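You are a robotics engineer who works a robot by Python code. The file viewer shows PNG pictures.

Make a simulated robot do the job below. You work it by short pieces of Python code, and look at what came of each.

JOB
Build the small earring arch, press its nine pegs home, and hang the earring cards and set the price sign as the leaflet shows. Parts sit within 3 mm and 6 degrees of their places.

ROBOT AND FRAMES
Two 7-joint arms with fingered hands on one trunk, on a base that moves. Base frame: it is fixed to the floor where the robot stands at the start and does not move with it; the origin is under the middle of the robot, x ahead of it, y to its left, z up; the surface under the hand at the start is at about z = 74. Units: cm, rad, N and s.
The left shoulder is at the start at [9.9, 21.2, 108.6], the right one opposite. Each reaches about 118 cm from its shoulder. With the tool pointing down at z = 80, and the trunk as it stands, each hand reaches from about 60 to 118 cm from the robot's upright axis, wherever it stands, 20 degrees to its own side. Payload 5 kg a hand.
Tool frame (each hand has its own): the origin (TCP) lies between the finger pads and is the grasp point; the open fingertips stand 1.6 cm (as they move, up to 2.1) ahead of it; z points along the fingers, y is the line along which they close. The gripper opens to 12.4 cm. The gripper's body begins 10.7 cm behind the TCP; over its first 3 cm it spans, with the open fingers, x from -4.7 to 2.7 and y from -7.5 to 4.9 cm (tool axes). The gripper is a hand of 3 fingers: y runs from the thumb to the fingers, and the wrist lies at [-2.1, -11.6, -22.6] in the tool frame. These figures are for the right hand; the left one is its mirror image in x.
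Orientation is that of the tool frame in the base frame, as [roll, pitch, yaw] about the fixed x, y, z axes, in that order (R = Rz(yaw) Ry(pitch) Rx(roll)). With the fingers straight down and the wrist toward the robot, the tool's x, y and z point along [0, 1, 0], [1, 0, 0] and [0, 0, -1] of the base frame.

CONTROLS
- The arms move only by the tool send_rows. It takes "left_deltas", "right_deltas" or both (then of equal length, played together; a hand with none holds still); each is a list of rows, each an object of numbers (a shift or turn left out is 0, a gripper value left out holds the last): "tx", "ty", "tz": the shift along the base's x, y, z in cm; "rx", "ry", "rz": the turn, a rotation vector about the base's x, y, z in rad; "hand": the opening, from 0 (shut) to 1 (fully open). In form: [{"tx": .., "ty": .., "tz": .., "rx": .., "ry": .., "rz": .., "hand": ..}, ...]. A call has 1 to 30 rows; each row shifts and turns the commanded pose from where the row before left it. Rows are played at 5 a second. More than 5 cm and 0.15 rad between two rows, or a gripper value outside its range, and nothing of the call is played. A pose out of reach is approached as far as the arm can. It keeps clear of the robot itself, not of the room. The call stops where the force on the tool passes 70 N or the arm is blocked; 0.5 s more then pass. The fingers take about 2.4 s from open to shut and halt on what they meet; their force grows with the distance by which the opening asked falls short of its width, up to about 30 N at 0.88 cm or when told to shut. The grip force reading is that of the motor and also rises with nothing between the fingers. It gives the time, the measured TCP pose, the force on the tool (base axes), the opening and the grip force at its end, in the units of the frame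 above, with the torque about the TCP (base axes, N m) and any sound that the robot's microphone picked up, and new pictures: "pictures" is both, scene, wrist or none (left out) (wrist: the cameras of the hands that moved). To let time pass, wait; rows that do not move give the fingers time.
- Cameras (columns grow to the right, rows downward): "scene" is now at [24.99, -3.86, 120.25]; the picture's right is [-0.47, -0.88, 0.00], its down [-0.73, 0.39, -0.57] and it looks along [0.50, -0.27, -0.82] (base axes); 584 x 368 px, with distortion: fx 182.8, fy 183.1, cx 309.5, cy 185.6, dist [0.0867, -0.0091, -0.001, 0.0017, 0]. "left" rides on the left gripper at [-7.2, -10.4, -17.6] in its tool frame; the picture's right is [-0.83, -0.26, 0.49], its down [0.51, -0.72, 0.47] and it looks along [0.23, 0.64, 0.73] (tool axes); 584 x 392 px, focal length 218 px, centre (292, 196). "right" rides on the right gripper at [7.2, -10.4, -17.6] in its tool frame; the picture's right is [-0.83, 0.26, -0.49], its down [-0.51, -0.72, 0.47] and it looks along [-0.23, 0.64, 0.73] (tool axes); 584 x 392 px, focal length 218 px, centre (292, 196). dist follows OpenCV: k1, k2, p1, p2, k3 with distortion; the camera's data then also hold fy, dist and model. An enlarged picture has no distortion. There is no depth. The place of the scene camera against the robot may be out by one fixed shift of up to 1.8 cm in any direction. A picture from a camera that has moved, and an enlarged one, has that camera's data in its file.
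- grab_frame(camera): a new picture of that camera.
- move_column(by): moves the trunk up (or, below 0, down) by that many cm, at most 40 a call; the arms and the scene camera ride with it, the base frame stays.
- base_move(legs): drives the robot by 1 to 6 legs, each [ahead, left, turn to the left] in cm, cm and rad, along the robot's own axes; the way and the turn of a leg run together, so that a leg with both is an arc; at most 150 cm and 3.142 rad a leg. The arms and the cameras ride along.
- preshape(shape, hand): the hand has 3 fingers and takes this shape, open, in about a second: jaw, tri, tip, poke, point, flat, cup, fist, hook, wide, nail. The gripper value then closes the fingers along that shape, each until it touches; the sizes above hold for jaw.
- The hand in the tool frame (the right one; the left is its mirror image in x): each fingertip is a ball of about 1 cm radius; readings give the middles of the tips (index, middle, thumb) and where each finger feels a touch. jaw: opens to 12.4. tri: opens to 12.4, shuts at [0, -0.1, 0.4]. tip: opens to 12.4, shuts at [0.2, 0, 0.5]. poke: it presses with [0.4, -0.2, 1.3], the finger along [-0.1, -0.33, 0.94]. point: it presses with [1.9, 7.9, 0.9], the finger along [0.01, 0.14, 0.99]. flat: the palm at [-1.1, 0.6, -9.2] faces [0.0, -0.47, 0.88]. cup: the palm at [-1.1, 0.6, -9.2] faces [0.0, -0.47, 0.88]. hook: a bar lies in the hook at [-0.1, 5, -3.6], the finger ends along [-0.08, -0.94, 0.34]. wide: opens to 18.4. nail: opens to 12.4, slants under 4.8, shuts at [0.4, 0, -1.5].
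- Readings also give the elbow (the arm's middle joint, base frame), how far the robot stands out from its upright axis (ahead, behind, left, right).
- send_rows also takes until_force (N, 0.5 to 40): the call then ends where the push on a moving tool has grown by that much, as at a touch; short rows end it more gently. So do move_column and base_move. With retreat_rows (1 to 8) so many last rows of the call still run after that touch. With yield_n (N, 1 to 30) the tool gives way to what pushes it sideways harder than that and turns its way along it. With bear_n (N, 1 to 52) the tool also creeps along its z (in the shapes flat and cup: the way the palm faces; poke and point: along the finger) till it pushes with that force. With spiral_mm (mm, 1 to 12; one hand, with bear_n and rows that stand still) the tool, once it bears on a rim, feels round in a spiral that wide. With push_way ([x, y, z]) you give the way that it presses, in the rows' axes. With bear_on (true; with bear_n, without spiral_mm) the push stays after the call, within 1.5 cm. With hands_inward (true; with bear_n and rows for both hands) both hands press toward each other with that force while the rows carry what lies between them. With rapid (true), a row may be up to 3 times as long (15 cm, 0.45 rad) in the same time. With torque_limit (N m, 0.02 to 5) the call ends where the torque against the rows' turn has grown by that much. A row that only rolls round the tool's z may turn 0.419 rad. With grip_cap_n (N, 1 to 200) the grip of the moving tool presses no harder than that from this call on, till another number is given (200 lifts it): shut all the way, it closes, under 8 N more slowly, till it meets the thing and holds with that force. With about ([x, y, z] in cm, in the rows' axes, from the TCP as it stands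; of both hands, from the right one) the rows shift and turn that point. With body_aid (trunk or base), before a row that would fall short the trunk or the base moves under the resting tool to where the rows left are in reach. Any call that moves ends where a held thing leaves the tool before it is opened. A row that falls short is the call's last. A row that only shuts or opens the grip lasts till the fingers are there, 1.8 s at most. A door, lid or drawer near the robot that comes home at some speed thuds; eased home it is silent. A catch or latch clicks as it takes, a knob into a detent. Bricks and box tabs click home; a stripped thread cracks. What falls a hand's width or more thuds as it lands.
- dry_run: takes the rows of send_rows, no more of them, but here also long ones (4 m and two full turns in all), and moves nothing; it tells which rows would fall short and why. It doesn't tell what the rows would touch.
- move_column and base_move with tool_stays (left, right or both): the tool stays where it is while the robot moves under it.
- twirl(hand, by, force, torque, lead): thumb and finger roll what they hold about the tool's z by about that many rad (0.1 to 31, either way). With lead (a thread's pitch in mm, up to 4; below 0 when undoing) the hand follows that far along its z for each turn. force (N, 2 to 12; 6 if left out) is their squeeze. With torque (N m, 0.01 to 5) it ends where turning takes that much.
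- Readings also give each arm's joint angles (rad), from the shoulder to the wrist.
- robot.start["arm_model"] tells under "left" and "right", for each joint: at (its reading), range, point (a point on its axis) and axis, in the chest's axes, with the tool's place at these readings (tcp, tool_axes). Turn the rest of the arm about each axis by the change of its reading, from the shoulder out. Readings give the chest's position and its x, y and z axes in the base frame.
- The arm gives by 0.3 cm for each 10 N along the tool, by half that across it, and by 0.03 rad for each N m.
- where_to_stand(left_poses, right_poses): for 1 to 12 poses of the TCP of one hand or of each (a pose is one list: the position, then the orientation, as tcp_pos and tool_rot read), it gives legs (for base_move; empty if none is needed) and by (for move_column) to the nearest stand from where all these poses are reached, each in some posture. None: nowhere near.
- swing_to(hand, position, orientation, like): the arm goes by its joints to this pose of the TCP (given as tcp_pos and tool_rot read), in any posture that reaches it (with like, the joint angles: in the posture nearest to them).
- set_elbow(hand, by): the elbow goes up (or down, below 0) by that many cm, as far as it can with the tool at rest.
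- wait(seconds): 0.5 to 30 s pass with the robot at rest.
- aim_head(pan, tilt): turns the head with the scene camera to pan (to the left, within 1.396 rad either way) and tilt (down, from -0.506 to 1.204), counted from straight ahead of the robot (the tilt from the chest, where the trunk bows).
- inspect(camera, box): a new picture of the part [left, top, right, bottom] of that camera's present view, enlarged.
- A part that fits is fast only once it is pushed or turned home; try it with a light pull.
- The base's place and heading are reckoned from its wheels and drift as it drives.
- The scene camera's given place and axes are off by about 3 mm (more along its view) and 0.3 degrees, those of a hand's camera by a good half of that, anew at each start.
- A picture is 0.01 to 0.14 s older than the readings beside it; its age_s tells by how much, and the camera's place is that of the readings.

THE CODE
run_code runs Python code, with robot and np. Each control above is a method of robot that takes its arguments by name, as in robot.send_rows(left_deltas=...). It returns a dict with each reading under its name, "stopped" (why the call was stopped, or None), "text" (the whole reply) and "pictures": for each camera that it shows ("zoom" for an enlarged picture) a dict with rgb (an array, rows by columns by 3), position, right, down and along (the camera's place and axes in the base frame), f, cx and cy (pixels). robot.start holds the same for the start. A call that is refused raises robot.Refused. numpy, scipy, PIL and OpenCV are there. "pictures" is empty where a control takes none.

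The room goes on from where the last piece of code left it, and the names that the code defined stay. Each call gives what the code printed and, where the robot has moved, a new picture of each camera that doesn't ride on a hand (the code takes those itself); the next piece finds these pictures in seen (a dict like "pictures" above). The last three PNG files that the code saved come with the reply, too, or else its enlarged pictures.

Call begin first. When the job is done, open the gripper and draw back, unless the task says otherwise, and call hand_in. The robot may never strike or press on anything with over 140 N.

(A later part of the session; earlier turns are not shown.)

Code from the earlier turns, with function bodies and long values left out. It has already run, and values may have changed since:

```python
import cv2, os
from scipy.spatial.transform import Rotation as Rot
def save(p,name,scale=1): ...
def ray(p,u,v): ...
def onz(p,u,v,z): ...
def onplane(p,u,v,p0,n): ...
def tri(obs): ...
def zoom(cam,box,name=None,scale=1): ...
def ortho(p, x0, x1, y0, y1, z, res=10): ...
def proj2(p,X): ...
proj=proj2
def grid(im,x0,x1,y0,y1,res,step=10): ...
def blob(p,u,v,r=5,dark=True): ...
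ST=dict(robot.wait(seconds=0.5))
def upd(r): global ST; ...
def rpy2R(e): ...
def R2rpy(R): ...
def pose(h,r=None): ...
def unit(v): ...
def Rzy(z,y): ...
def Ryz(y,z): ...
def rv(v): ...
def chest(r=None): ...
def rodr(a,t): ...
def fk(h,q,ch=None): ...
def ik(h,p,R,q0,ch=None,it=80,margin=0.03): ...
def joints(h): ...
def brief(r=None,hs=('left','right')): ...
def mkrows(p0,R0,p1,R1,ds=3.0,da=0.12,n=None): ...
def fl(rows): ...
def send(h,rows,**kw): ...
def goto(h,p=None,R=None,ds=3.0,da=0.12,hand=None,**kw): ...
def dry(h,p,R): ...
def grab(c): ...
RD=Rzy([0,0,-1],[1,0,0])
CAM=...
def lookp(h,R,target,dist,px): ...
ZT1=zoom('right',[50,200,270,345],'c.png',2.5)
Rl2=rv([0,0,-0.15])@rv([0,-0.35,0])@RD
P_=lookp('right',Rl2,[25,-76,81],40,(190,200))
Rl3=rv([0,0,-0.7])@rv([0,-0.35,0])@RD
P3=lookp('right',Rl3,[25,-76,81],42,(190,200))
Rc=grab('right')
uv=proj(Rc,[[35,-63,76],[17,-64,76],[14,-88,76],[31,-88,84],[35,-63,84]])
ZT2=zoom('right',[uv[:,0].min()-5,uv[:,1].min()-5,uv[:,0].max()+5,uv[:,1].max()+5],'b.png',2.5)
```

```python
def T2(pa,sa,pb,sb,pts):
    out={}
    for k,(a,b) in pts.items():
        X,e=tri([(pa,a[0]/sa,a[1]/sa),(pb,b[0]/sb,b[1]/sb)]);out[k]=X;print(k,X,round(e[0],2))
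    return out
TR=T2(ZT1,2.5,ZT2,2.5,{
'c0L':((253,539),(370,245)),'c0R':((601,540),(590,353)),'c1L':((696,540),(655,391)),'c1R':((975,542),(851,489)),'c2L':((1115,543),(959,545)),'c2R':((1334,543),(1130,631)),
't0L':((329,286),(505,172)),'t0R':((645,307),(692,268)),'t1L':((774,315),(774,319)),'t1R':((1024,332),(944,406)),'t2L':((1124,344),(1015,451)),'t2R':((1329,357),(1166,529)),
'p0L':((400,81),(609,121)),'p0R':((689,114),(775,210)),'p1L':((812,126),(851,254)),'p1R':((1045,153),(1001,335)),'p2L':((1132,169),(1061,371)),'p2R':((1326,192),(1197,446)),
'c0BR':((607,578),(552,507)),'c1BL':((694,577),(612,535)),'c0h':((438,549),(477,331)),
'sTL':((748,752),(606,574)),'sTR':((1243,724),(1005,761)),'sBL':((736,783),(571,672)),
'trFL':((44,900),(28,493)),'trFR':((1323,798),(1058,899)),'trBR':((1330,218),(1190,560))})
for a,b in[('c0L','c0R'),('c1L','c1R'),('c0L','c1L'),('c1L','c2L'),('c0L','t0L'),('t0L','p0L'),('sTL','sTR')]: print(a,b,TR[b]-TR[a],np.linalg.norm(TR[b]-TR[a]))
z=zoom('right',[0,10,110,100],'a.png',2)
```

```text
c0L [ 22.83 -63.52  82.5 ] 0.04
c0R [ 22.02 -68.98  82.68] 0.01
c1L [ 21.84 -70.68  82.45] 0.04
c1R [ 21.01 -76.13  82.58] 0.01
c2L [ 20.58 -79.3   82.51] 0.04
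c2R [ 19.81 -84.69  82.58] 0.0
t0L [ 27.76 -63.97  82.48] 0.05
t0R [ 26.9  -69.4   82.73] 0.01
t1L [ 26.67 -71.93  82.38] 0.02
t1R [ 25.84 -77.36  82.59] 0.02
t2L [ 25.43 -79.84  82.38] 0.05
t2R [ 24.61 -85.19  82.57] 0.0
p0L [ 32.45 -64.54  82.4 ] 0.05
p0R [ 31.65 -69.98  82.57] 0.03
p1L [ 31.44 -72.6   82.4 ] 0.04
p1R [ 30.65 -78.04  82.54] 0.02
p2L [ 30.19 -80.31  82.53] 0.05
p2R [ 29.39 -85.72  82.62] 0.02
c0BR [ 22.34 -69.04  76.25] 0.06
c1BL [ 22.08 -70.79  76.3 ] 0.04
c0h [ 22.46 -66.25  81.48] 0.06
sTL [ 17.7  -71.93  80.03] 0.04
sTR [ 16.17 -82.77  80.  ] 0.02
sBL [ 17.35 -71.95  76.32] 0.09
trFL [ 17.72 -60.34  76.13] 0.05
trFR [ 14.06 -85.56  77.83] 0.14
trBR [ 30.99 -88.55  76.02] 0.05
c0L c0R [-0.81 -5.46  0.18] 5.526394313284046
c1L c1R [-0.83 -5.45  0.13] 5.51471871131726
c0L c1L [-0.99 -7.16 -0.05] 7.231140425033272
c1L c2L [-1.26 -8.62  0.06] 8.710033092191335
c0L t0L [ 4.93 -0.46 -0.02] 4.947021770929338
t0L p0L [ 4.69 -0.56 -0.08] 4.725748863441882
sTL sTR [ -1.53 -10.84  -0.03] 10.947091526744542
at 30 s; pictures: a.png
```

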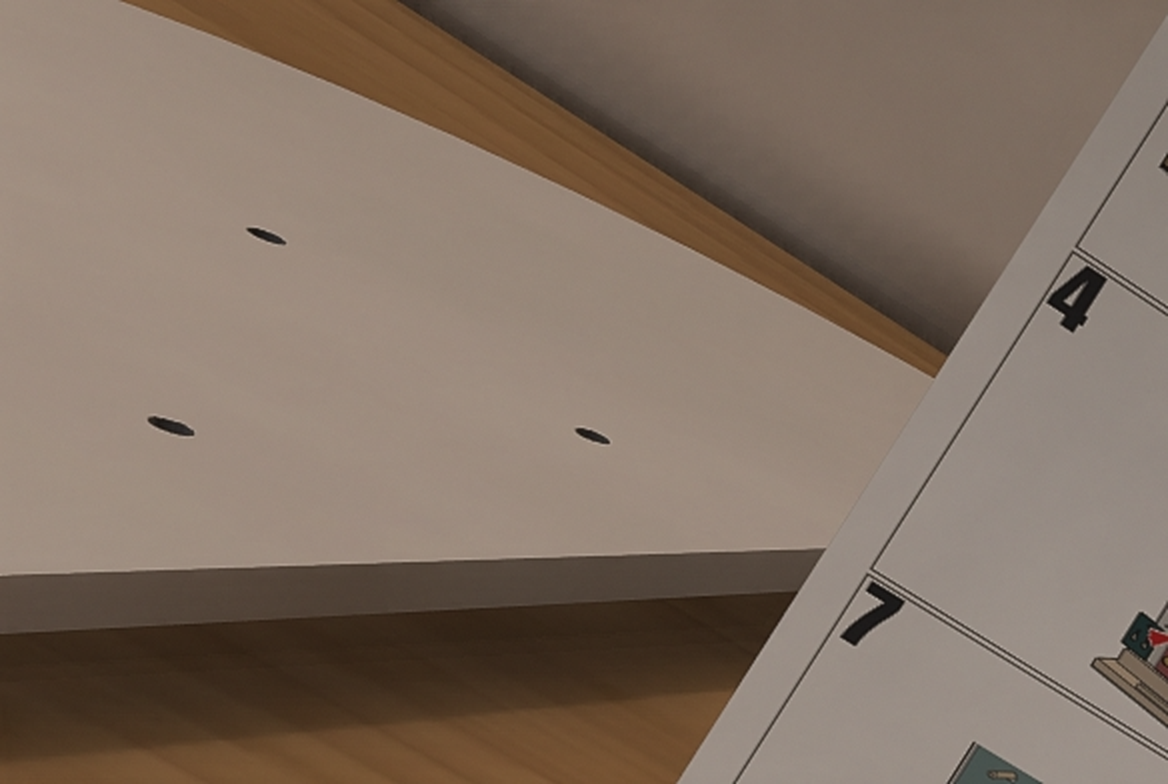

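```python
goto('right',[15,-80,108],rv([0,0,-0.15])@RD,ds=4);brief()
ta=np.radians(-8.5);U=np.array([np.cos(ta),np.sin(ta),0]);V=np.array([-np.sin(ta),np.cos(ta),0]);Z=np.array([0,0,1.])
# left hand: fingers down, y toward the right (-V), tilted so the camera looks low
for yaw,pit,tcp in [(-1.3,0.45,[42,0,90]),(-1.0,0.45,[38,0,88]),(-0.8,0.6,[30,0,86])]:
    Rq=rv([0,0,yaw])@rv([0,-pit,0])@RD
    print(np.array(tcp)+Rq@CAM['left'][0], np.array(tcp)+Rq@[2.1,-11.6,-22.6],Rq@CAM['left'][3]);print(dry('left',tcp,Rq))
```

```text
L p [ 49.22  -9.98 100.08] rot [3.141, -0.001, 1.575] F [-0.6, 0.0, 0.1] M [0.02, -0.03, -0.02] op 12.36 gf 0.1
R p [ 15.23 -80.08 107.95] rot [-3.14, 0.0, 1.421] F [0.1, 1.0, -0.3] M [-0.01, -0.04, 0.0] op 12.38 gf 0.0
  t 31.6 stopped None | 
[ 30.51  14.47 101.32] [ 38.6  20.1 105.3] [ 0.46 -0.8  -0.38]
every row is in reach
left fingertips at the last pose, as now bent (base frame): [[42.8, -6.5, 92.7], [45.2, -6.0, 92.6], [40.2, 6.2, 86.6]]
[22.75 10.43 99.32] [ 28.81  18.2  103.3 ] [ 0.68 -0.63 -0.38]
every row is in reach
left fingertips at the last pose, as now bent (base frame): [[40.7, -5.9, 90.7], [42.8, -4.7, 90.6], [34.4, 5.4, 84.6]]
[11.93  8.27 94.65] [15.95 17.49 98.1 ] [ 0.82 -0.51 -0.24]
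left hand would fall short: row 6, 7 (row 6: joint 4 at its end (1 is at the shoulder); short by 3.0 cm and 0.105 rad; the last pose is in reach with the trunk moved by 5.0 cm; with body_aid the robot looks for a place from which the rows are in reach)
left fingertips at the last pose, as now bent (base frame): [[33.4, -4.9, 89.6], [35.3, -3.3, 89.6], [25.8, 4.3, 81.7]]
at 32 s; pictures: scene
```

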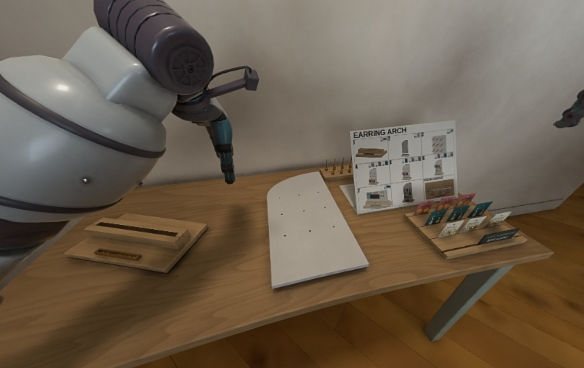

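```python
La=grab('left')
Rq=rv([0,0,-1.0])@rv([0,-0.45,0])@RD
goto('left',[38,0,88],Rq);brief();print(ST['left_elbow'])
Lb=grab('left');save(La,'a.png',1.5);save(Lb,'b.png',2)
```

```text
L p [37.97  0.02 87.83] rot [2.689, 0.002, 0.571] F [0.1, -0.9, 0.0] M [-0.02, -0.02, 0.0] op 12.36 gf 0.0
R p [ 15.22 -80.11 107.92] rot [-3.14, 0.0, 1.421] F [-0.1, -0.6, 0.0] M [0.01, 0.02, 0.04] op 12.38 gf 0.1
  t 34.2 stopped None | 
[2.52, 51.87, 90.47]
at 34 s; pictures: scene, a.png, b.png
```

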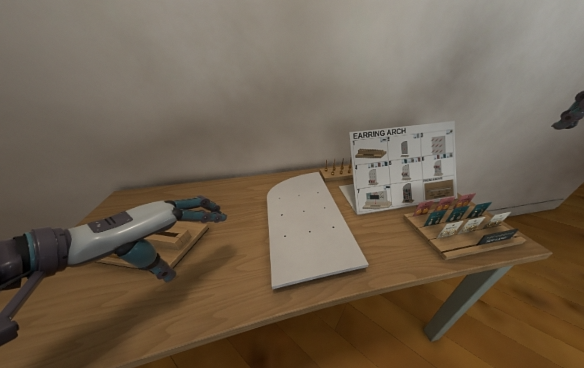

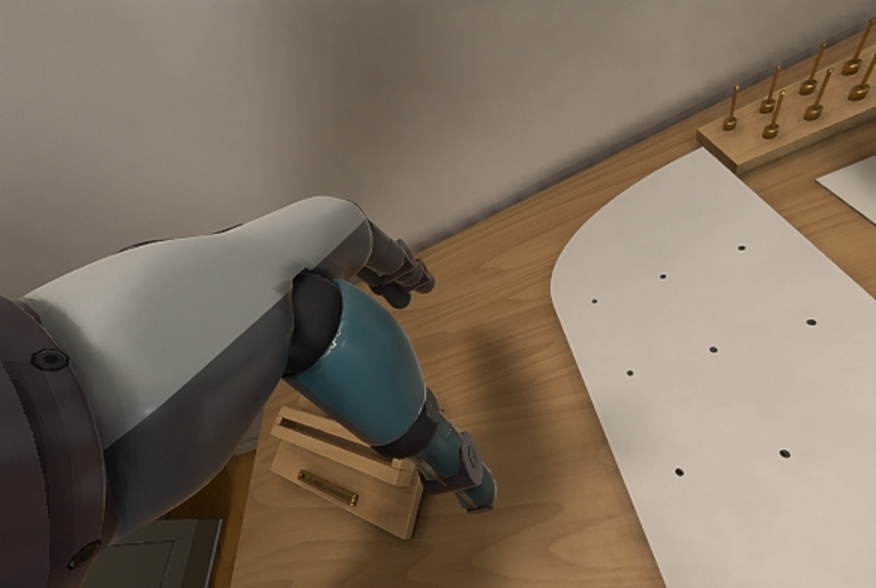

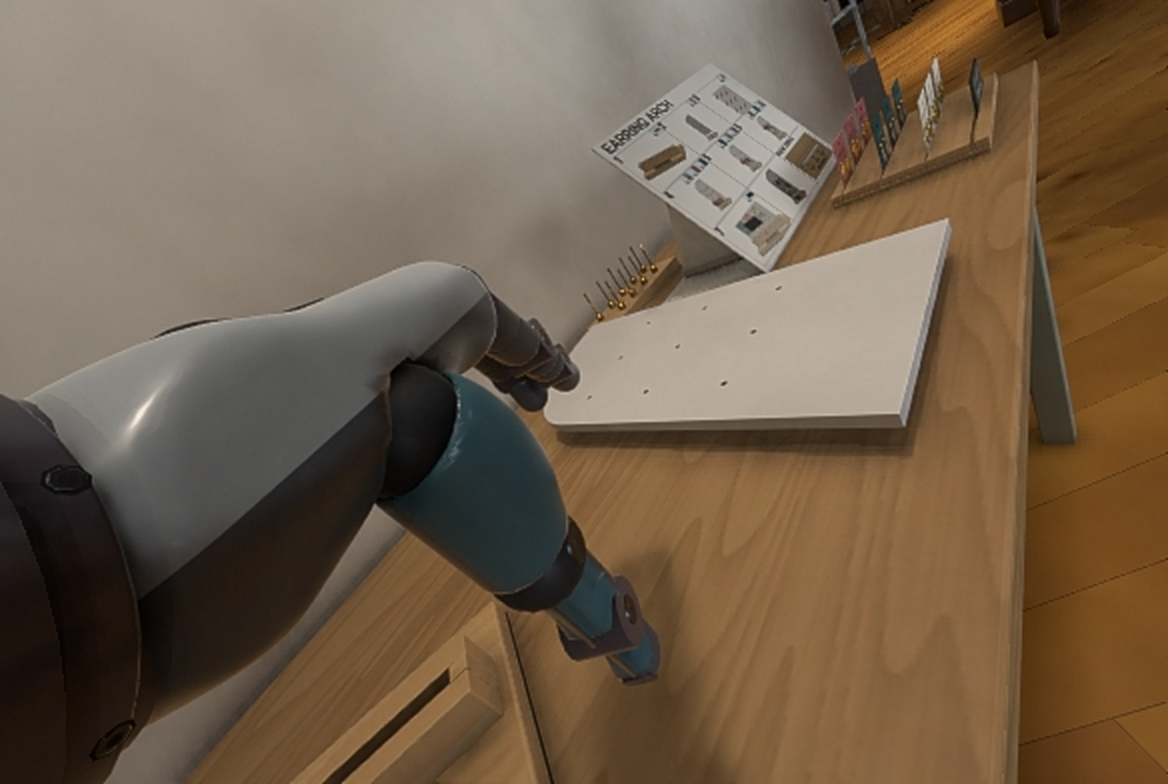

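```python
ZP3=zoom('left',[270,160,480,260],'a.png',2.5)
la={'TL':(594,301),'TM':(663,276),'TR':(742,248),'ML':(630,373),'MM':(713,349),'MR':(812,322),'BL':(679,472),'BM':(785,453)}
lb={'TL':(589,397),'TM':(621,357),'TR':(649,322),'ML':(646,391),'MM':(678,346),'MR':(705,308),'BL':(724,383),'BM':(753,332)}
HP={}
for k in la:
    a=np.array(blob(La,la[k][0]/1.5,la[k][1]/1.5,5))+0.5;b=np.array(blob(Lb,lb[k][0]/2,lb[k][1]/2,3))+0.5
    HP[k],e=tri([(La,*a),(Lb,*b)]);print(k,HP[k],np.round(e,2))
zt=np.mean([v[2] for v in HP.values()])
for n,(u,v) in dict(BLc=(902,416),BRc=(948,219)).items(): print(n,onz(Lb,u/2,v/2,zt))
print('top',onz(La,702/1.5,148/1.5,zt))
```

```text
TL [ 59.25 -23.63  77.79] [0.03 0.03]
TM [ 57.94 -31.3   77.86] [0.03 0.03]
TR [ 56.61 -39.    77.87] [0.02 0.02]
ML [ 49.88 -22.04  77.81] [0.04 0.04]
MM [ 48.56 -29.75  77.83] [0.01 0.01]
MR [ 47.26 -37.42  77.87] [0.01 0.01]
BL [ 40.49 -20.5   77.76] [0.01 0.01]
BM [ 39.2  -28.17  77.82] [0.01 0.01]
BLc [ 27.23 -13.24  77.83]
BRc [ 23.28 -38.22  77.83]
top [ 71.58 -46.13  77.83]
at 34 s; pictures: a.png
```

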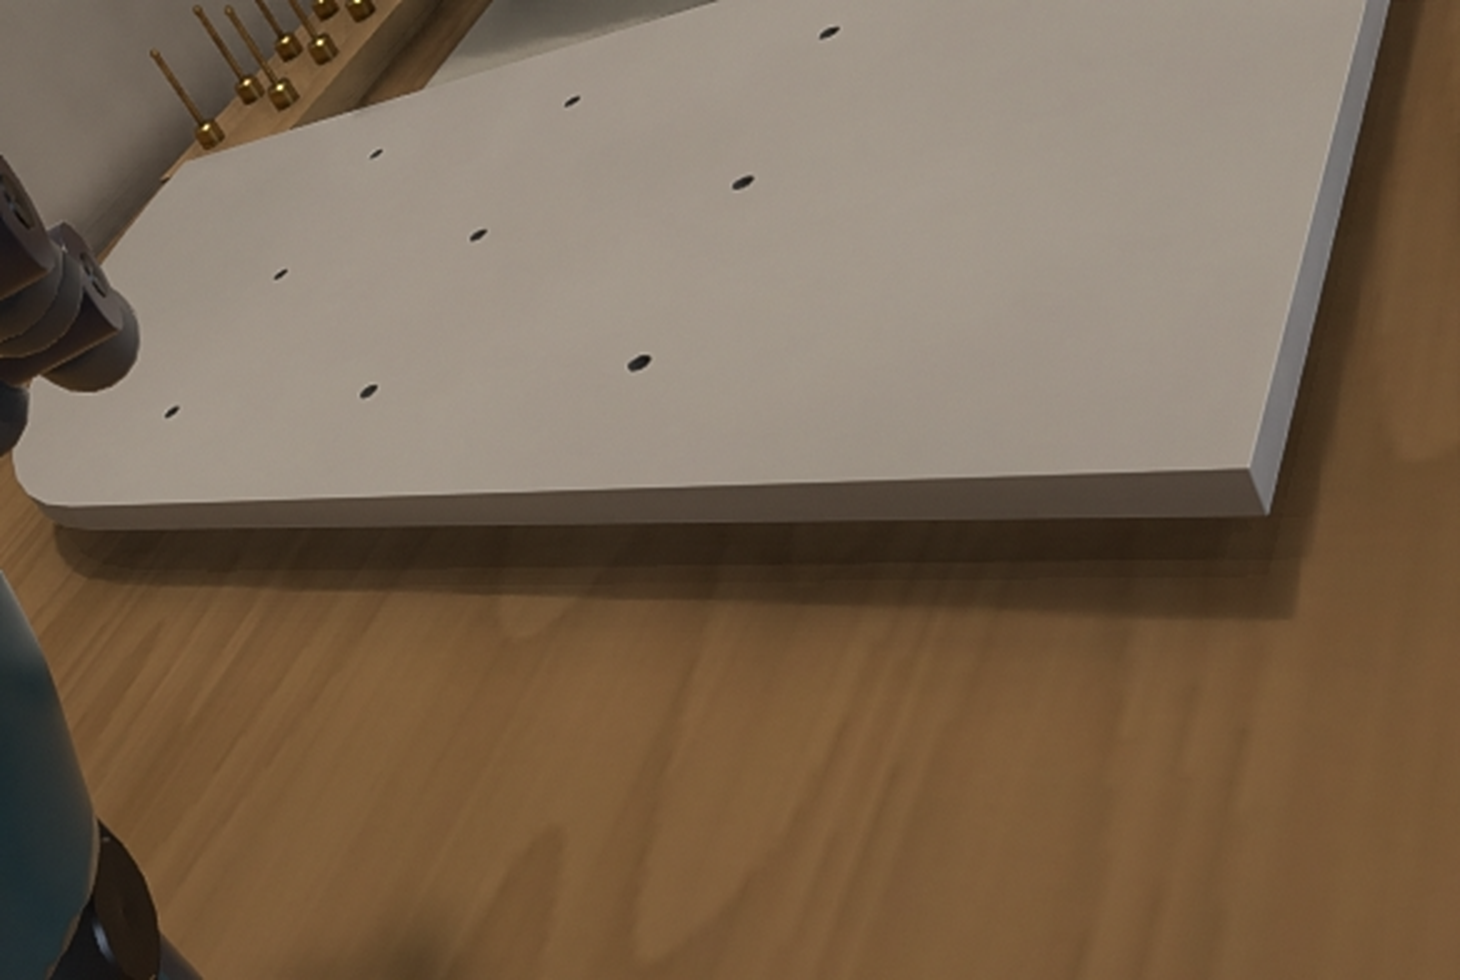

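```python
def pathcheck(h,p1,R1,n=10):
    p0,R0=pose(h);q=joints(h);w=Rot.from_matrix(R1@R0.T).as_rotvec()
    for s in np.linspace(0,1,n+1)[1:]:
        q,e=ik(h,p0+(np.array(p1)-p0)*s,rv(w*s)@R0,q)
    _,_,P,_=fk(h,q);print('q',q,'err',round(e,2),'elbow',P[3],'wrist',P[5])
    return q
Rq=rv([0,0,0.25])@rv([0,-0.75,0])@RD
tcp=np.array([0,-62,77.]);print(tcp+Rq@CAM['right'][0],Rq@CAM['right'][3])
print(dry('right',tcp,Rq));pathcheck('right',tcp,Rq)
Rq2=rv([0,0,-0.75])@rv([0,-0.75,0])@RD
tcp2=np.array([14,28,77.]);print(tcp2+Rq2@CAM['left'][0],Rq2@CAM['left'][3])
print(dry('left',tcp2,Rq2));pathcheck('left',tcp2,Rq2)
```

```text
[-20.78 -59.87  82.79] [ 0.99  0.02 -0.1 ]
every row is in reach
right fingertips at the last pose, as now bent (base frame): [[4.9, -59.7, 81.5], [5.7, -62.1, 81.5], [-5.1, -63.3, 71.9]]
q [-0.21  0.03  1.27  2.26  2.08 -1.16 -1.18] err 0.0 elbow [-49.8  -36.39  75.89] wrist [-22.58 -69.97  85.62]
[-5.25 36.1  82.79] [ 0.86 -0.49 -0.1 ]
every row is in reach
left fingertips at the last pose, as now bent (base frame): [[17.3, 23.7, 81.7], [19.1, 25.4, 81.7], [10.1, 31.6, 72.1]]
q [ 2.45  2.31 -2.3   2.31  2.71 -0.61 -1.78] err 0.0 elbow [-44.21  48.17  98.85] wrist [-1.98 45.83 85.61]
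at 34 s; pictures: scene
```

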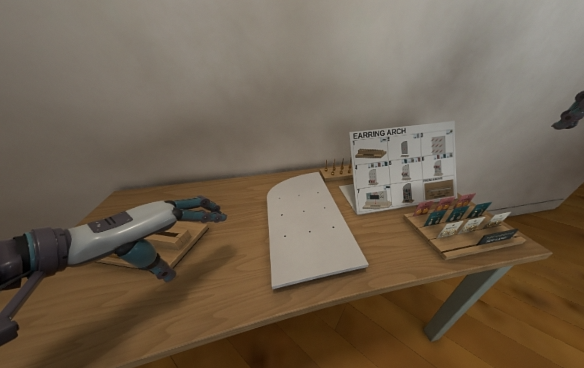

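```python
goto('right',[0,-64,98],Rq,ds=4)
goto('right',[0,-62,74],Rq,ds=4);brief()
Rd=grab('right');save(Rd,'a.png',1.5)
uv=proj(Rd,[[27,-13,77],[23,-38,77],[50,-43,76]]);print(uv)
ZU=zoom('right',[uv[:,0].min()-5,uv[:,1].min()-20,uv[:,0].max()+5,uv[:,1].max()+15],'b.png',2.5)
```

```text
L p [37.96  0.05 87.86] rot [2.691, 0.003, 0.573] F [-2.1, 0.7, -0.4] M [0.0, 0.02, 0.01] op 12.36 gf 0.0
R p [ -0.1  -62.06  74.07] rot [2.391, 0.001, 1.817] F [-0.2, -0.7, -0.3] M [0.03, -0.03, -0.02] op 12.4 gf 0.1
  t 38.9 stopped None | 
[[121.66  76.07]
 [207.36 133.08]
 [255.89 161.49]]
at 39 s; pictures: scene, a.png, b.png
```

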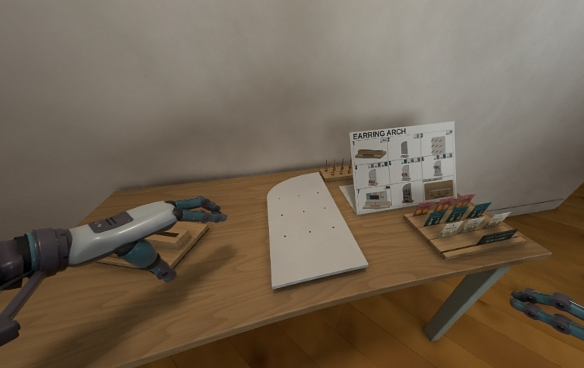

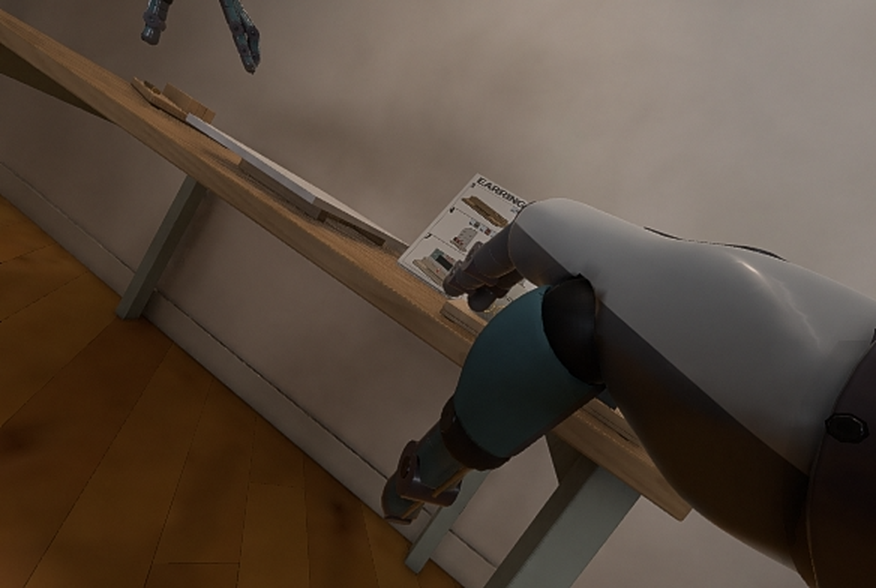

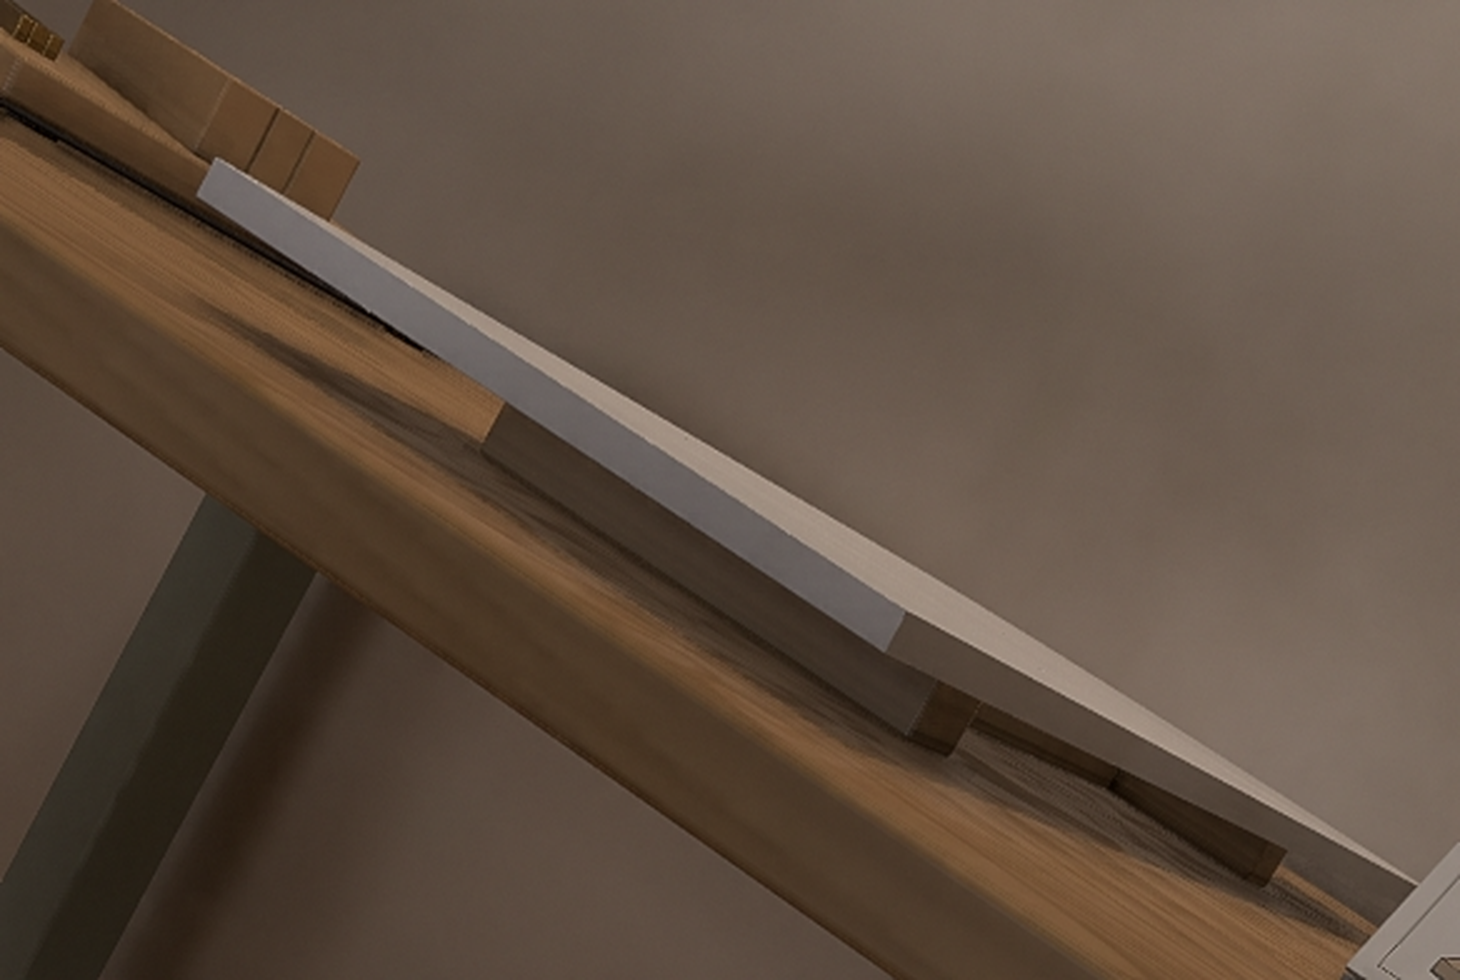

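```python
from scipy.optimize import least_squares
pu=unit((HP['TL']+HP['TM']-HP['BL']-HP['BM'])*[1,1,0]);pv=np.cross(Z,pu);print(pu,np.degrees(np.arctan2(pu[1],pu[0])))
c=HP['MM'].copy();c[2]=0
def PP(s,t,z): return c+pu*s+pv*t+Z*z
def res(x):
    a,s,z,w,s2,hw,s0,z1,z0=x
    P=[PP(s,a,z),PP(s,-a,z),PP(s+w,-a,z),PP(s2,-a,z),PP(s2+w,-a,z),PP(s0,hw,z1),PP(s0,-hw,z1),PP(s0,hw,z0),PP(s0,-hw,z0)]
    o=np.array([(483,450),(906,737),(950,757),(1255,880),(1273,885),(214,158),(905,612),(196,192),(887,652)])/2.5
    return (proj(ZU,P)-o).ravel()
s=least_squares(res,[8,-15,74,2,10,12.5,-24,77.8,76.7]);print(s.x,s.fun)
for n,(u,v) in dict(BLc=(1249,468)).items(): X=onz(ZP3,u/2.5,v/2.5,77.8)-c;print(X@pu,X@pv)
X=onz(La,702/1.5,148/1.5,77.8)-c;print(X@pu,X@pv)
for u,v in[(680,158),(640,180),(600,208),(570,238),(555,262),(551,290),(555,315),(620,480)]:
    X=onz(La,u/1.5,v/1.5,77.8)-c;print(round(X@pu,2),round(X@pv,2))
```

```text
[ 0.99 -0.16  0.  ] -9.472257322234745
[  8.91 -15.6   74.17   2.4   11.86  12.6  -23.62  77.66  76.59] [ 0.21 -0.32  0.33 -0.38  0.17 -1.04 -0.83  0.65 -0.23  1.93  0.28 -0.52
  0.5   0.91  0.22 -0.22 -0.95 -0.24]
-23.5796962238375 12.536273727284826
25.429870479652916 -12.3858835698737
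25.47 -9.78
24.9 -4.46
23.23 1.65
20.39 6.97
17.48 10.13
13.4 12.06
9.62 12.77
-9.28 12.79
at 39 s; pictures: none, as the robot has not moved
```

```python
goto('right',[0,-64,98],Rq,ds=4)
goto('right',[15,-70,105],rv([0,0,-0.15])@RD,ds=4);brief()
def holes(p,pts,r):
    out={}
    for k,X in pts.items():
        u,v=proj(p,X)[0]
        g=cv2.GaussianBlur(np.asarray(p['rgb']).astype(np.float32).mean(2),(0,0),1.5)
        out[k]=(u,v)
    return out
def darkblobs(p,thr=0.6,amin=6,amax=3000,bgk=41):
    g=np.asarray(p['rgb']).astype(np.float32).mean(2)
    bg=cv2.medianBlur(g.astype(np.uint8),bgk).astype(np.float32)
    m=(g<bg*thr)&(bg>70)
    n,lab,st,cen=cv2.connectedComponentsWithStats(m.astype(np.uint8))
    return [(cen[i][0]+0.5,cen[i][1]+0.5,st[i][4]) for i in range(1,n) if amin<=st[i][4]<=amax]
HPm={r_+c_:c+pu*9.5*(1-i)+pv*7.8*(1-j)+Z*77.82 for i,r_ in enumerate('TMB') for j,c_ in enumerate('LMR')}
CAL=[]
for pan,tilt in[(-0.3,0.6),(0.3,0.4),(-0.8,0.3),(-0.3,0.1)]:
    s_=robot.aim_head(pan=pan,tilt=tilt)['pictures']['scene']
    uv=proj(s_,list(HPm.values()))
    z=zoom('scene',[uv[:,0].min()-12,uv[:,1].min()-12,uv[:,0].max()+12,uv[:,1].max()+12])
    b=np.array(darkblobs(z));CAL.append(z)
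    print(np.round(b,1).tolist());print(np.round(proj(z,list(HPm.values())),1).tolist())
```

```text
L p [37.94  0.07 87.87] rot [2.691, 0.003, 0.573] F [-0.5, 0.4, -0.1] M [-0.01, 0.01, 0.0] op 12.36 gf 0.0
R p [ 15.15 -70.21 104.78] rot [3.135, -0.003, 1.417] F [0.1, -0.1, 1.5] M [-0.03, -0.01, -0.03] op 12.4 gf 0.1
  t 43.5 stopped None | 
[[431.5, 2.1, 7.0], [545.7, 84.4, 166.0], [386.4, 51.1, 39.0], [275.4, 60.4, 38.0], [162.0, 69.9, 43.0], [423.5, 142.2, 55.0], [582.0, 146.1, 11.0], [300.0, 153.7, 55.0], [173.0, 165.5, 56.0], [470.7, 257.7, 79.0], [330.9, 272.4, 84.0], [187.3, 287.5, 87.0], [581.7, 302.8, 29.0]]
[[144.6, 86.1], [256.6, 77.0], [366.0, 68.1], [153.5, 181.6], [278.6, 170.2], [400.5, 159.2], [164.9, 303.0], [306.4, 288.4], [444.0, 274.2]]
[[142.7, 1.7, 6.0], [380.1, 1.2, 20.0], [414.5, 31.7, 590.0], [441.0, 14.5, 140.0], [16.7, 27.9, 19.0], [126.8, 77.7, 195.0], [497.2, 32.0, 22.0], [482.5, 45.1, 230.0], [186.0, 42.7, 22.0], [539.4, 59.5, 266.0], [278.0, 70.5, 26.0], [381.4, 101.6, 29.0], [185.4, 115.6, 31.0], [546.3, 191.4, 232.0], [117.8, 156.7, 138.0], [291.8, 152.4, 46.0], [412.8, 194.1, 50.0], [102.9, 288.5, 470.0], [185.0, 213.1, 55.0], [580.0, 252.8, 6.0], [310.6, 263.9, 72.0], [457.0, 323.2, 92.0]]
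[[165.6, 46.9], [254.4, 74.3], [353.3, 104.7], [162.9, 118.0], [264.7, 153.8], [380.1, 194.4], [159.2, 212.3], [278.7, 261.3], [417.1, 318.1]]
Traceback (most recent call last):
  File "code28", line 21, in <module>
    z=zoom('scene',[uv[:,0].min()-12,uv[:,1].min()-12,uv[:,0].max()+12,uv[:,1].max()+12])
  File "code5", line 2, in zoom
    r=robot.inspect(camera=cam,box=[int(round(b)) for b in box]); z=r['pictures']['zoom']
Refused: 372 is not a number from 0 to 368
at 48 s; pictures: scene, 081_zoom.png, 083_zoom.png
```

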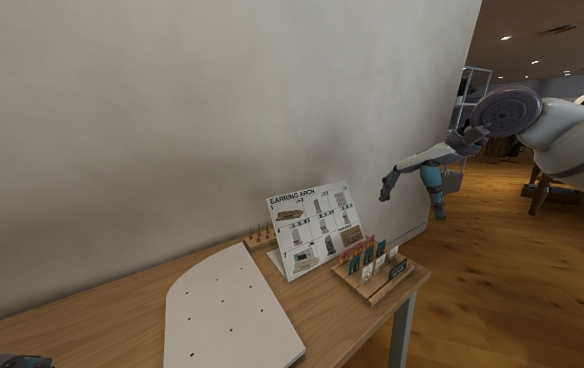

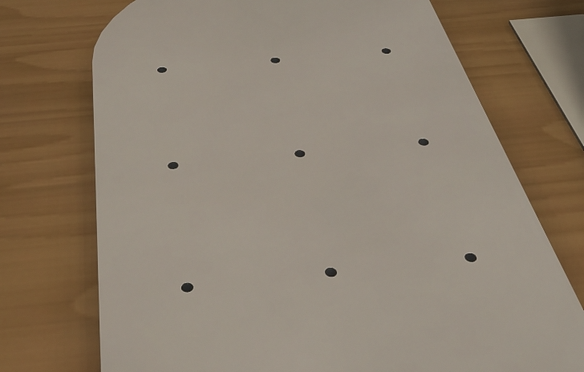

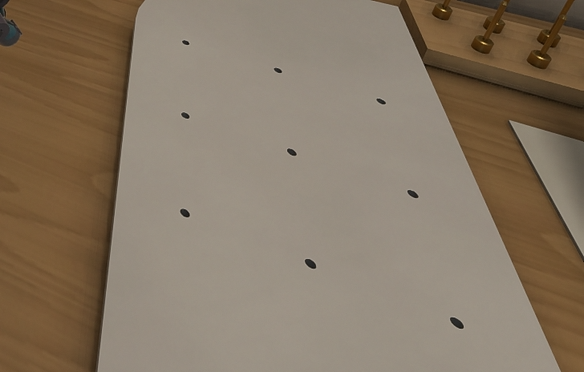

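```python
def zoom(cam,box,name=None,scale=1):
    W,Hh=584,(368 if cam=='scene' else 392)
    b=[float(x) for x in box];w=min(b[2]-b[0],W);h=min(b[3]-b[1],Hh)
    l=min(max(b[0],0),W-w);t=min(max(b[1],0),Hh-h)
    r=robot.inspect(camera=cam,box=[int(l),int(t),int(l+w),int(t+h)]); z=r['pictures']['zoom']
    if name: save(z,name,scale)
    return z
for pan,tilt in[(-0.8,0.7),(-0.3,1.0),(0.4,0.9)]:
    s_=robot.aim_head(pan=pan,tilt=tilt)['pictures']['scene']
    uv=proj(s_,list(HPm.values()))
    CAL.append(zoom('scene',[uv[:,0].min()-12,uv[:,1].min()-12,uv[:,0].max()+12,uv[:,1].max()+12]))
OB=[]
for z in CAL:
    b=np.array([x for x in darkblobs(z) if 15<x[2]<130]);pr=proj(z,list(HPm.values()))
    best=None
    for i in range(len(b)):
        sh=b[i,:2]-pr[4]
        d=np.linalg.norm(pr[:,None]+sh-b[None,:,:2],axis=2)
        if best is None or d.min(1).sum()<best[0]: best=(d.min(1).sum(),d.argmin(1))
    OB.append(b[best[1],:2]);print(best[0])
def corr(p,x):
    q=dict(p);Rc=np.stack([p['right'],p['down'],p['along']],1)
    q['position']=np.array(p['position'])+x[:3]+Rc@x[6:9]
    Rc=Rc@rv(x[3:6]);q['right'],q['down'],q['along']=Rc.T
    return q
def res(x): return np.concatenate([(proj(corr(z,x),list(HPm.values()))-o).ravel() for z,o in zip(CAL,OB)]+[x[6:9]/0.3*0.5,x[3:6]/0.005*0.5])
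s=least_squares(res,np.zeros(9));print(np.round(s.x,4).tolist(),np.std(s.fun));XS=s.x
```

```text
21.20454290777366
47.02289632369143
11.182798123486581
24.73247109713799
43.739830308046066
[0.1665, 1.0679, -0.4288, -0.0057, -0.0038, 0.004, 0.0774, 0.3391, 0.9359] 0.20718803294714763
at 52 s; pictures: scene, 087_zoom.png, 089_zoom.png, 091_zoom.png
```

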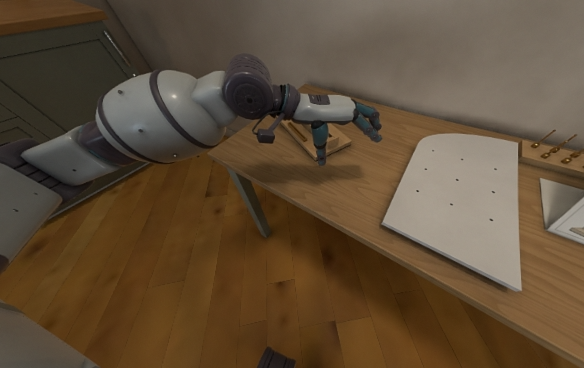

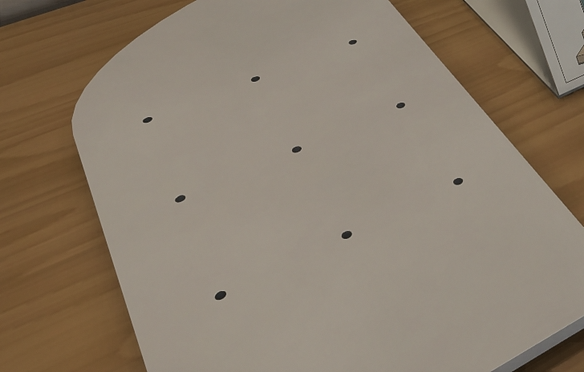

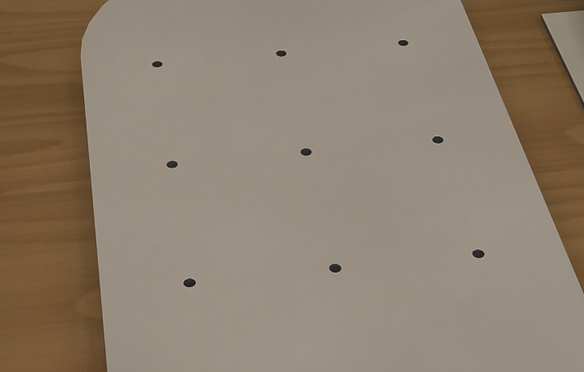

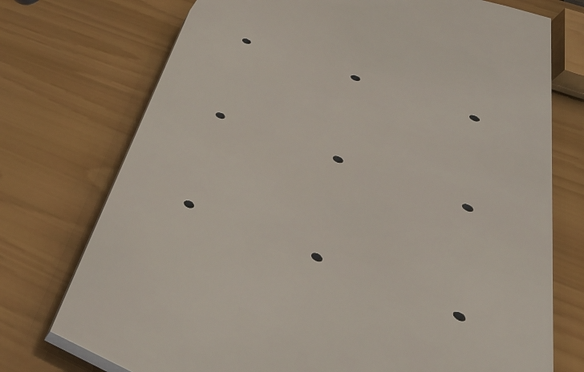

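```python
def sc(p):
    hd=ST['robot x, y, heading'][2]-0.006
    x=XS.copy();x[:3]=rv([0,0,hd])@x[:3]
    return corr(p,x)
def head_at(X,offs=(0,0)):
    cp,cR=chest();o=cp+cR@np.array([5,0,19.])
    d=cR.T@(np.array(X)-o)
    pan=np.arctan2(d[1],d[0]);tilt=np.arctan2(-d[2],np.hypot(d[0],d[1]))
    return pan,tilt
s_=robot.aim_head(pan=0,tilt=0)['pictures']['scene'];print(s_['position'],s_['along'])
s_=robot.aim_head(pan=0.5,tilt=0)['pictures']['scene'];print(s_['position'],s_['along'])
s_=robot.aim_head(pan=0,tilt=0.5)['pictures']['scene'];print(s_['position'],s_['along'])
Rv=Rzy([0,-1,0],[0,0,-1])
print(dry('left',[40,-12,110],Rv));pathcheck('left',[40,-12,110],Rv)
```

```text
[  3.53 -10.03 129.92] [ 1.    0.01 -0.  ]
[  2.18  -4.85 129.92] [ 0.87  0.48 -0.  ]
[  3.41 -10.03 124.45] [ 0.88  0.   -0.48]
every row is in reach
left fingertips at the last pose, as now bent (base frame): [[40.9, -12.5, 102.9], [38.4, -12.6, 102.8], [40.0, -12.3, 117.2]]
q [ 1.73  0.69 -0.64  2.03  1.83 -1.4   2.8 ] err 0.0 elbow [20.06 39.88 93.55] wrist [ 37.86  10.55 121.59]
at 56 s; pictures: scene
```

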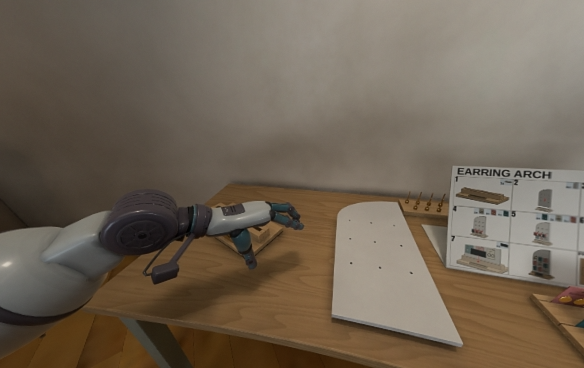

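```python
def head_at(X):
    x,y,hd=ST['robot x, y, heading'];cp,cR=chest()
    o=cp+np.array([9.3*np.cos(hd),9.3*np.sin(hd),19.]);d=rv([0,0,-hd])@(np.array(X)-o)
    pan=np.clip(np.arctan2(d[1],d[0]),-1.39,1.39);tilt=np.clip(np.arctan2(-d[2],np.hypot(d[0],d[1])),-0.5,1.2)
    return sc(upd(robot.aim_head(pan=float(pan),tilt=float(tilt)))['pictures']['scene'])
def szoom(X,w=97,name=None,scale=1):
    s_=sc(grab('scene'));u,v=proj(s_,X)[0]
    return sc(zoom('scene',[u-w/2,v-w*0.32,u+w/2,v+w*0.32],name,scale))
def wzoom(h,X,w=98,name=None,scale=1):
    s_=grab(h);u,v=proj(s_,X)[0]
    return zoom(h,[u-w/2,v-w*0.336,u+w/2,v+w*0.336],name,scale)
Rv=Rzy([0,-1,0],[0,0,1])
print(dry('left',[45,-13,127],Rv))
goto('left',[45,-13,127],Rv,ds=4);brief()
head_at([45,-8,127])
def silh(h,res=22):
    p,R=pose(h);z=szoom(p-R[:,2]*7,w=125)
    zs=np.arange(-20,3,1/res);ys=np.arange(9,-9,-1/res);Y,Zz=np.meshgrid(ys,zs,indexing='ij')
    P=p+Y.reshape(-1,1)*R[:,1]+Zz.reshape(-1,1)*R[:,2]
    uv=proj(z,P).reshape(Y.shape+(2,)).astype(np.float32)-0.5
    im=cv2.remap(np.asarray(z['rgb']).astype(np.uint8),uv[...,0],uv[...,1],cv2.INTER_CUBIC)
    im=np.clip(im*1.6,0,255).astype(np.uint8)
    for y in range(-8,9,2):
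        v=int((9-y)*res);cv2.line(im,(0,v),(im.shape[1],v),(0,255,255) if y else (255,0,0),1);cv2.putText(im,str(y),(2,v-2),0,0.4,(255,255,0),1)
    for z_ in range(-18,3,2):
        u=int((z_+20)*res);cv2.line(im,(u,0),(u,im.shape[0]),(0,255,255) if z_ else (255,0,0),1);cv2.putText(im,str(z_),(u+2,10),0,0.4,(255,255,0),1)
    return im
def setgrip(h,v,n=1,**kw):
    r=send(h,[{'hand':v}]+[{}]*n,**kw);return r
ims=[]
for v in[0.5,0.3,0.1,0.0]:
    setgrip('left',v,3);print(v,ST['left_opening'],ST['left_fingertips']);ims.append(silh('left'))
save(np.vstack([np.hstack(ims[:2]),np.hstack(ims[2:])]),'a.png',1.4)
```

```text
every row is in reach
left fingertips at the last pose, as now bent (base frame): [[44.0, -13.4, 134.2], [46.5, -13.5, 134.3], [44.9, -13.2, 119.9]]
L p [ 45.18 -13.11 127.15] rot [1.574, -0.003, -0.003] F [-0.6, -0.4, -0.1] M [0.03, 0.0, 0.01] op 12.37 gf 0.1
R p [ 15.27 -70.09 104.74] rot [3.137, -0.003, 1.417] F [0.7, -0.2, -0.1] M [0.05, 0.02, 0.01] op 12.4 gf 0.1
  t 58.6 stopped None | 
0.5 6.18 [[-0.8, 4.08, 0.51], [1.56, 4.09, 0.47], [-0.06, -4.17, 0.38]]
0.3 3.59 [[-0.75, 2.8, 0.44], [1.53, 2.81, 0.52], [0.04, -2.93, 0.45]]
0.1 1.13 [[-0.78, 1.63, 0.53], [1.46, 1.69, 0.48], [-0.01, -1.74, 0.42]]
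0.0 0.0 [[-1.03, 0.67, 0.51], [1.55, 0.32, 0.29], [0.0, -0.37, 0.19]]
at 67 s; pictures: scene, a.png
```

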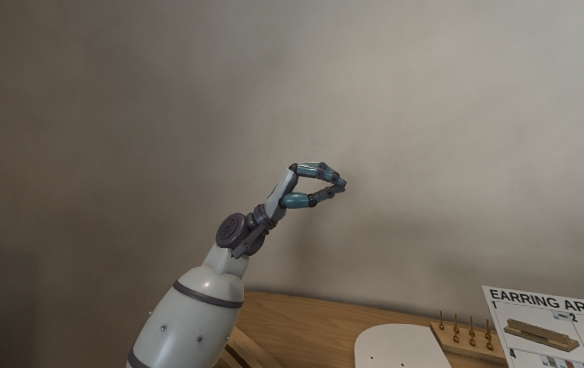

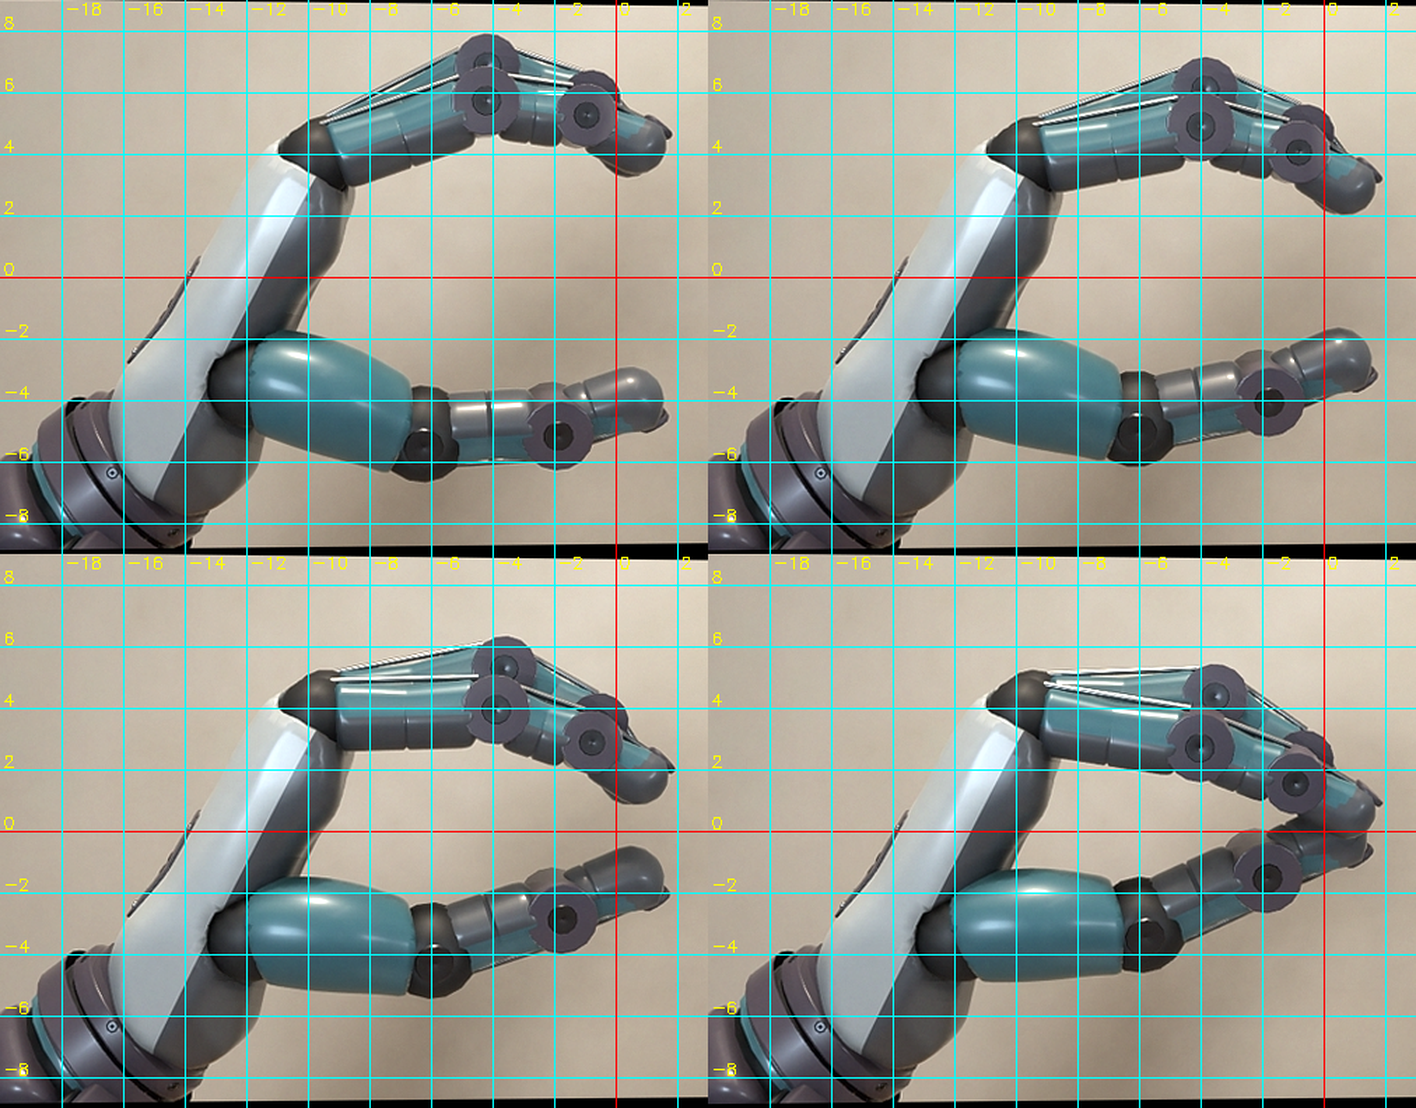

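```python
ims=[]
for shp,vs in[('tip',[0.45,0.1]),('nail',[0.45,0.1]),('tri',[0.1]),('poke',[None])]:
    upd(robot.preshape(shape=shp,hand='left'))
    for v in vs:
        if v is not None: setgrip('left',v,3)
        print(shp,v,ST['left_opening'],ST['left_fingertips']);ims.append(silh('left'))
save(np.vstack([np.hstack(ims[:3]),np.hstack(ims[3:])]),'a.png',1.1)
```

```text
tip 0.45 5.58 [[-0.05, 3.76, 0.49], [1.33, -0.4, -5.54], [-0.02, -3.9, 0.43]]
tip 0.1 1.09 [[-0.29, 1.45, 0.51], [1.35, -0.47, -5.67], [0.01, -1.58, 0.51]]
nail 0.45 5.57 [[-0.21, 3.84, -0.95], [1.35, -0.47, -5.67], [-0.26, -3.91, -1.1]]
nail 0.1 1.28 [[-0.55, 1.59, -1.53], [1.29, -0.36, -5.59], [-0.3, -1.67, -1.59]]
tri 0.1 1.06 [[-1.19, 1.63, 0.43], [1.26, 1.5, 0.48], [0.04, -1.69, 0.39]]
poke None 0.0 [[-0.25, 0.8, 0.55], [1.34, -0.35, -5.48], [-1.41, 0.1, -4.54]]
at 83 s; pictures: scene, a.png
```

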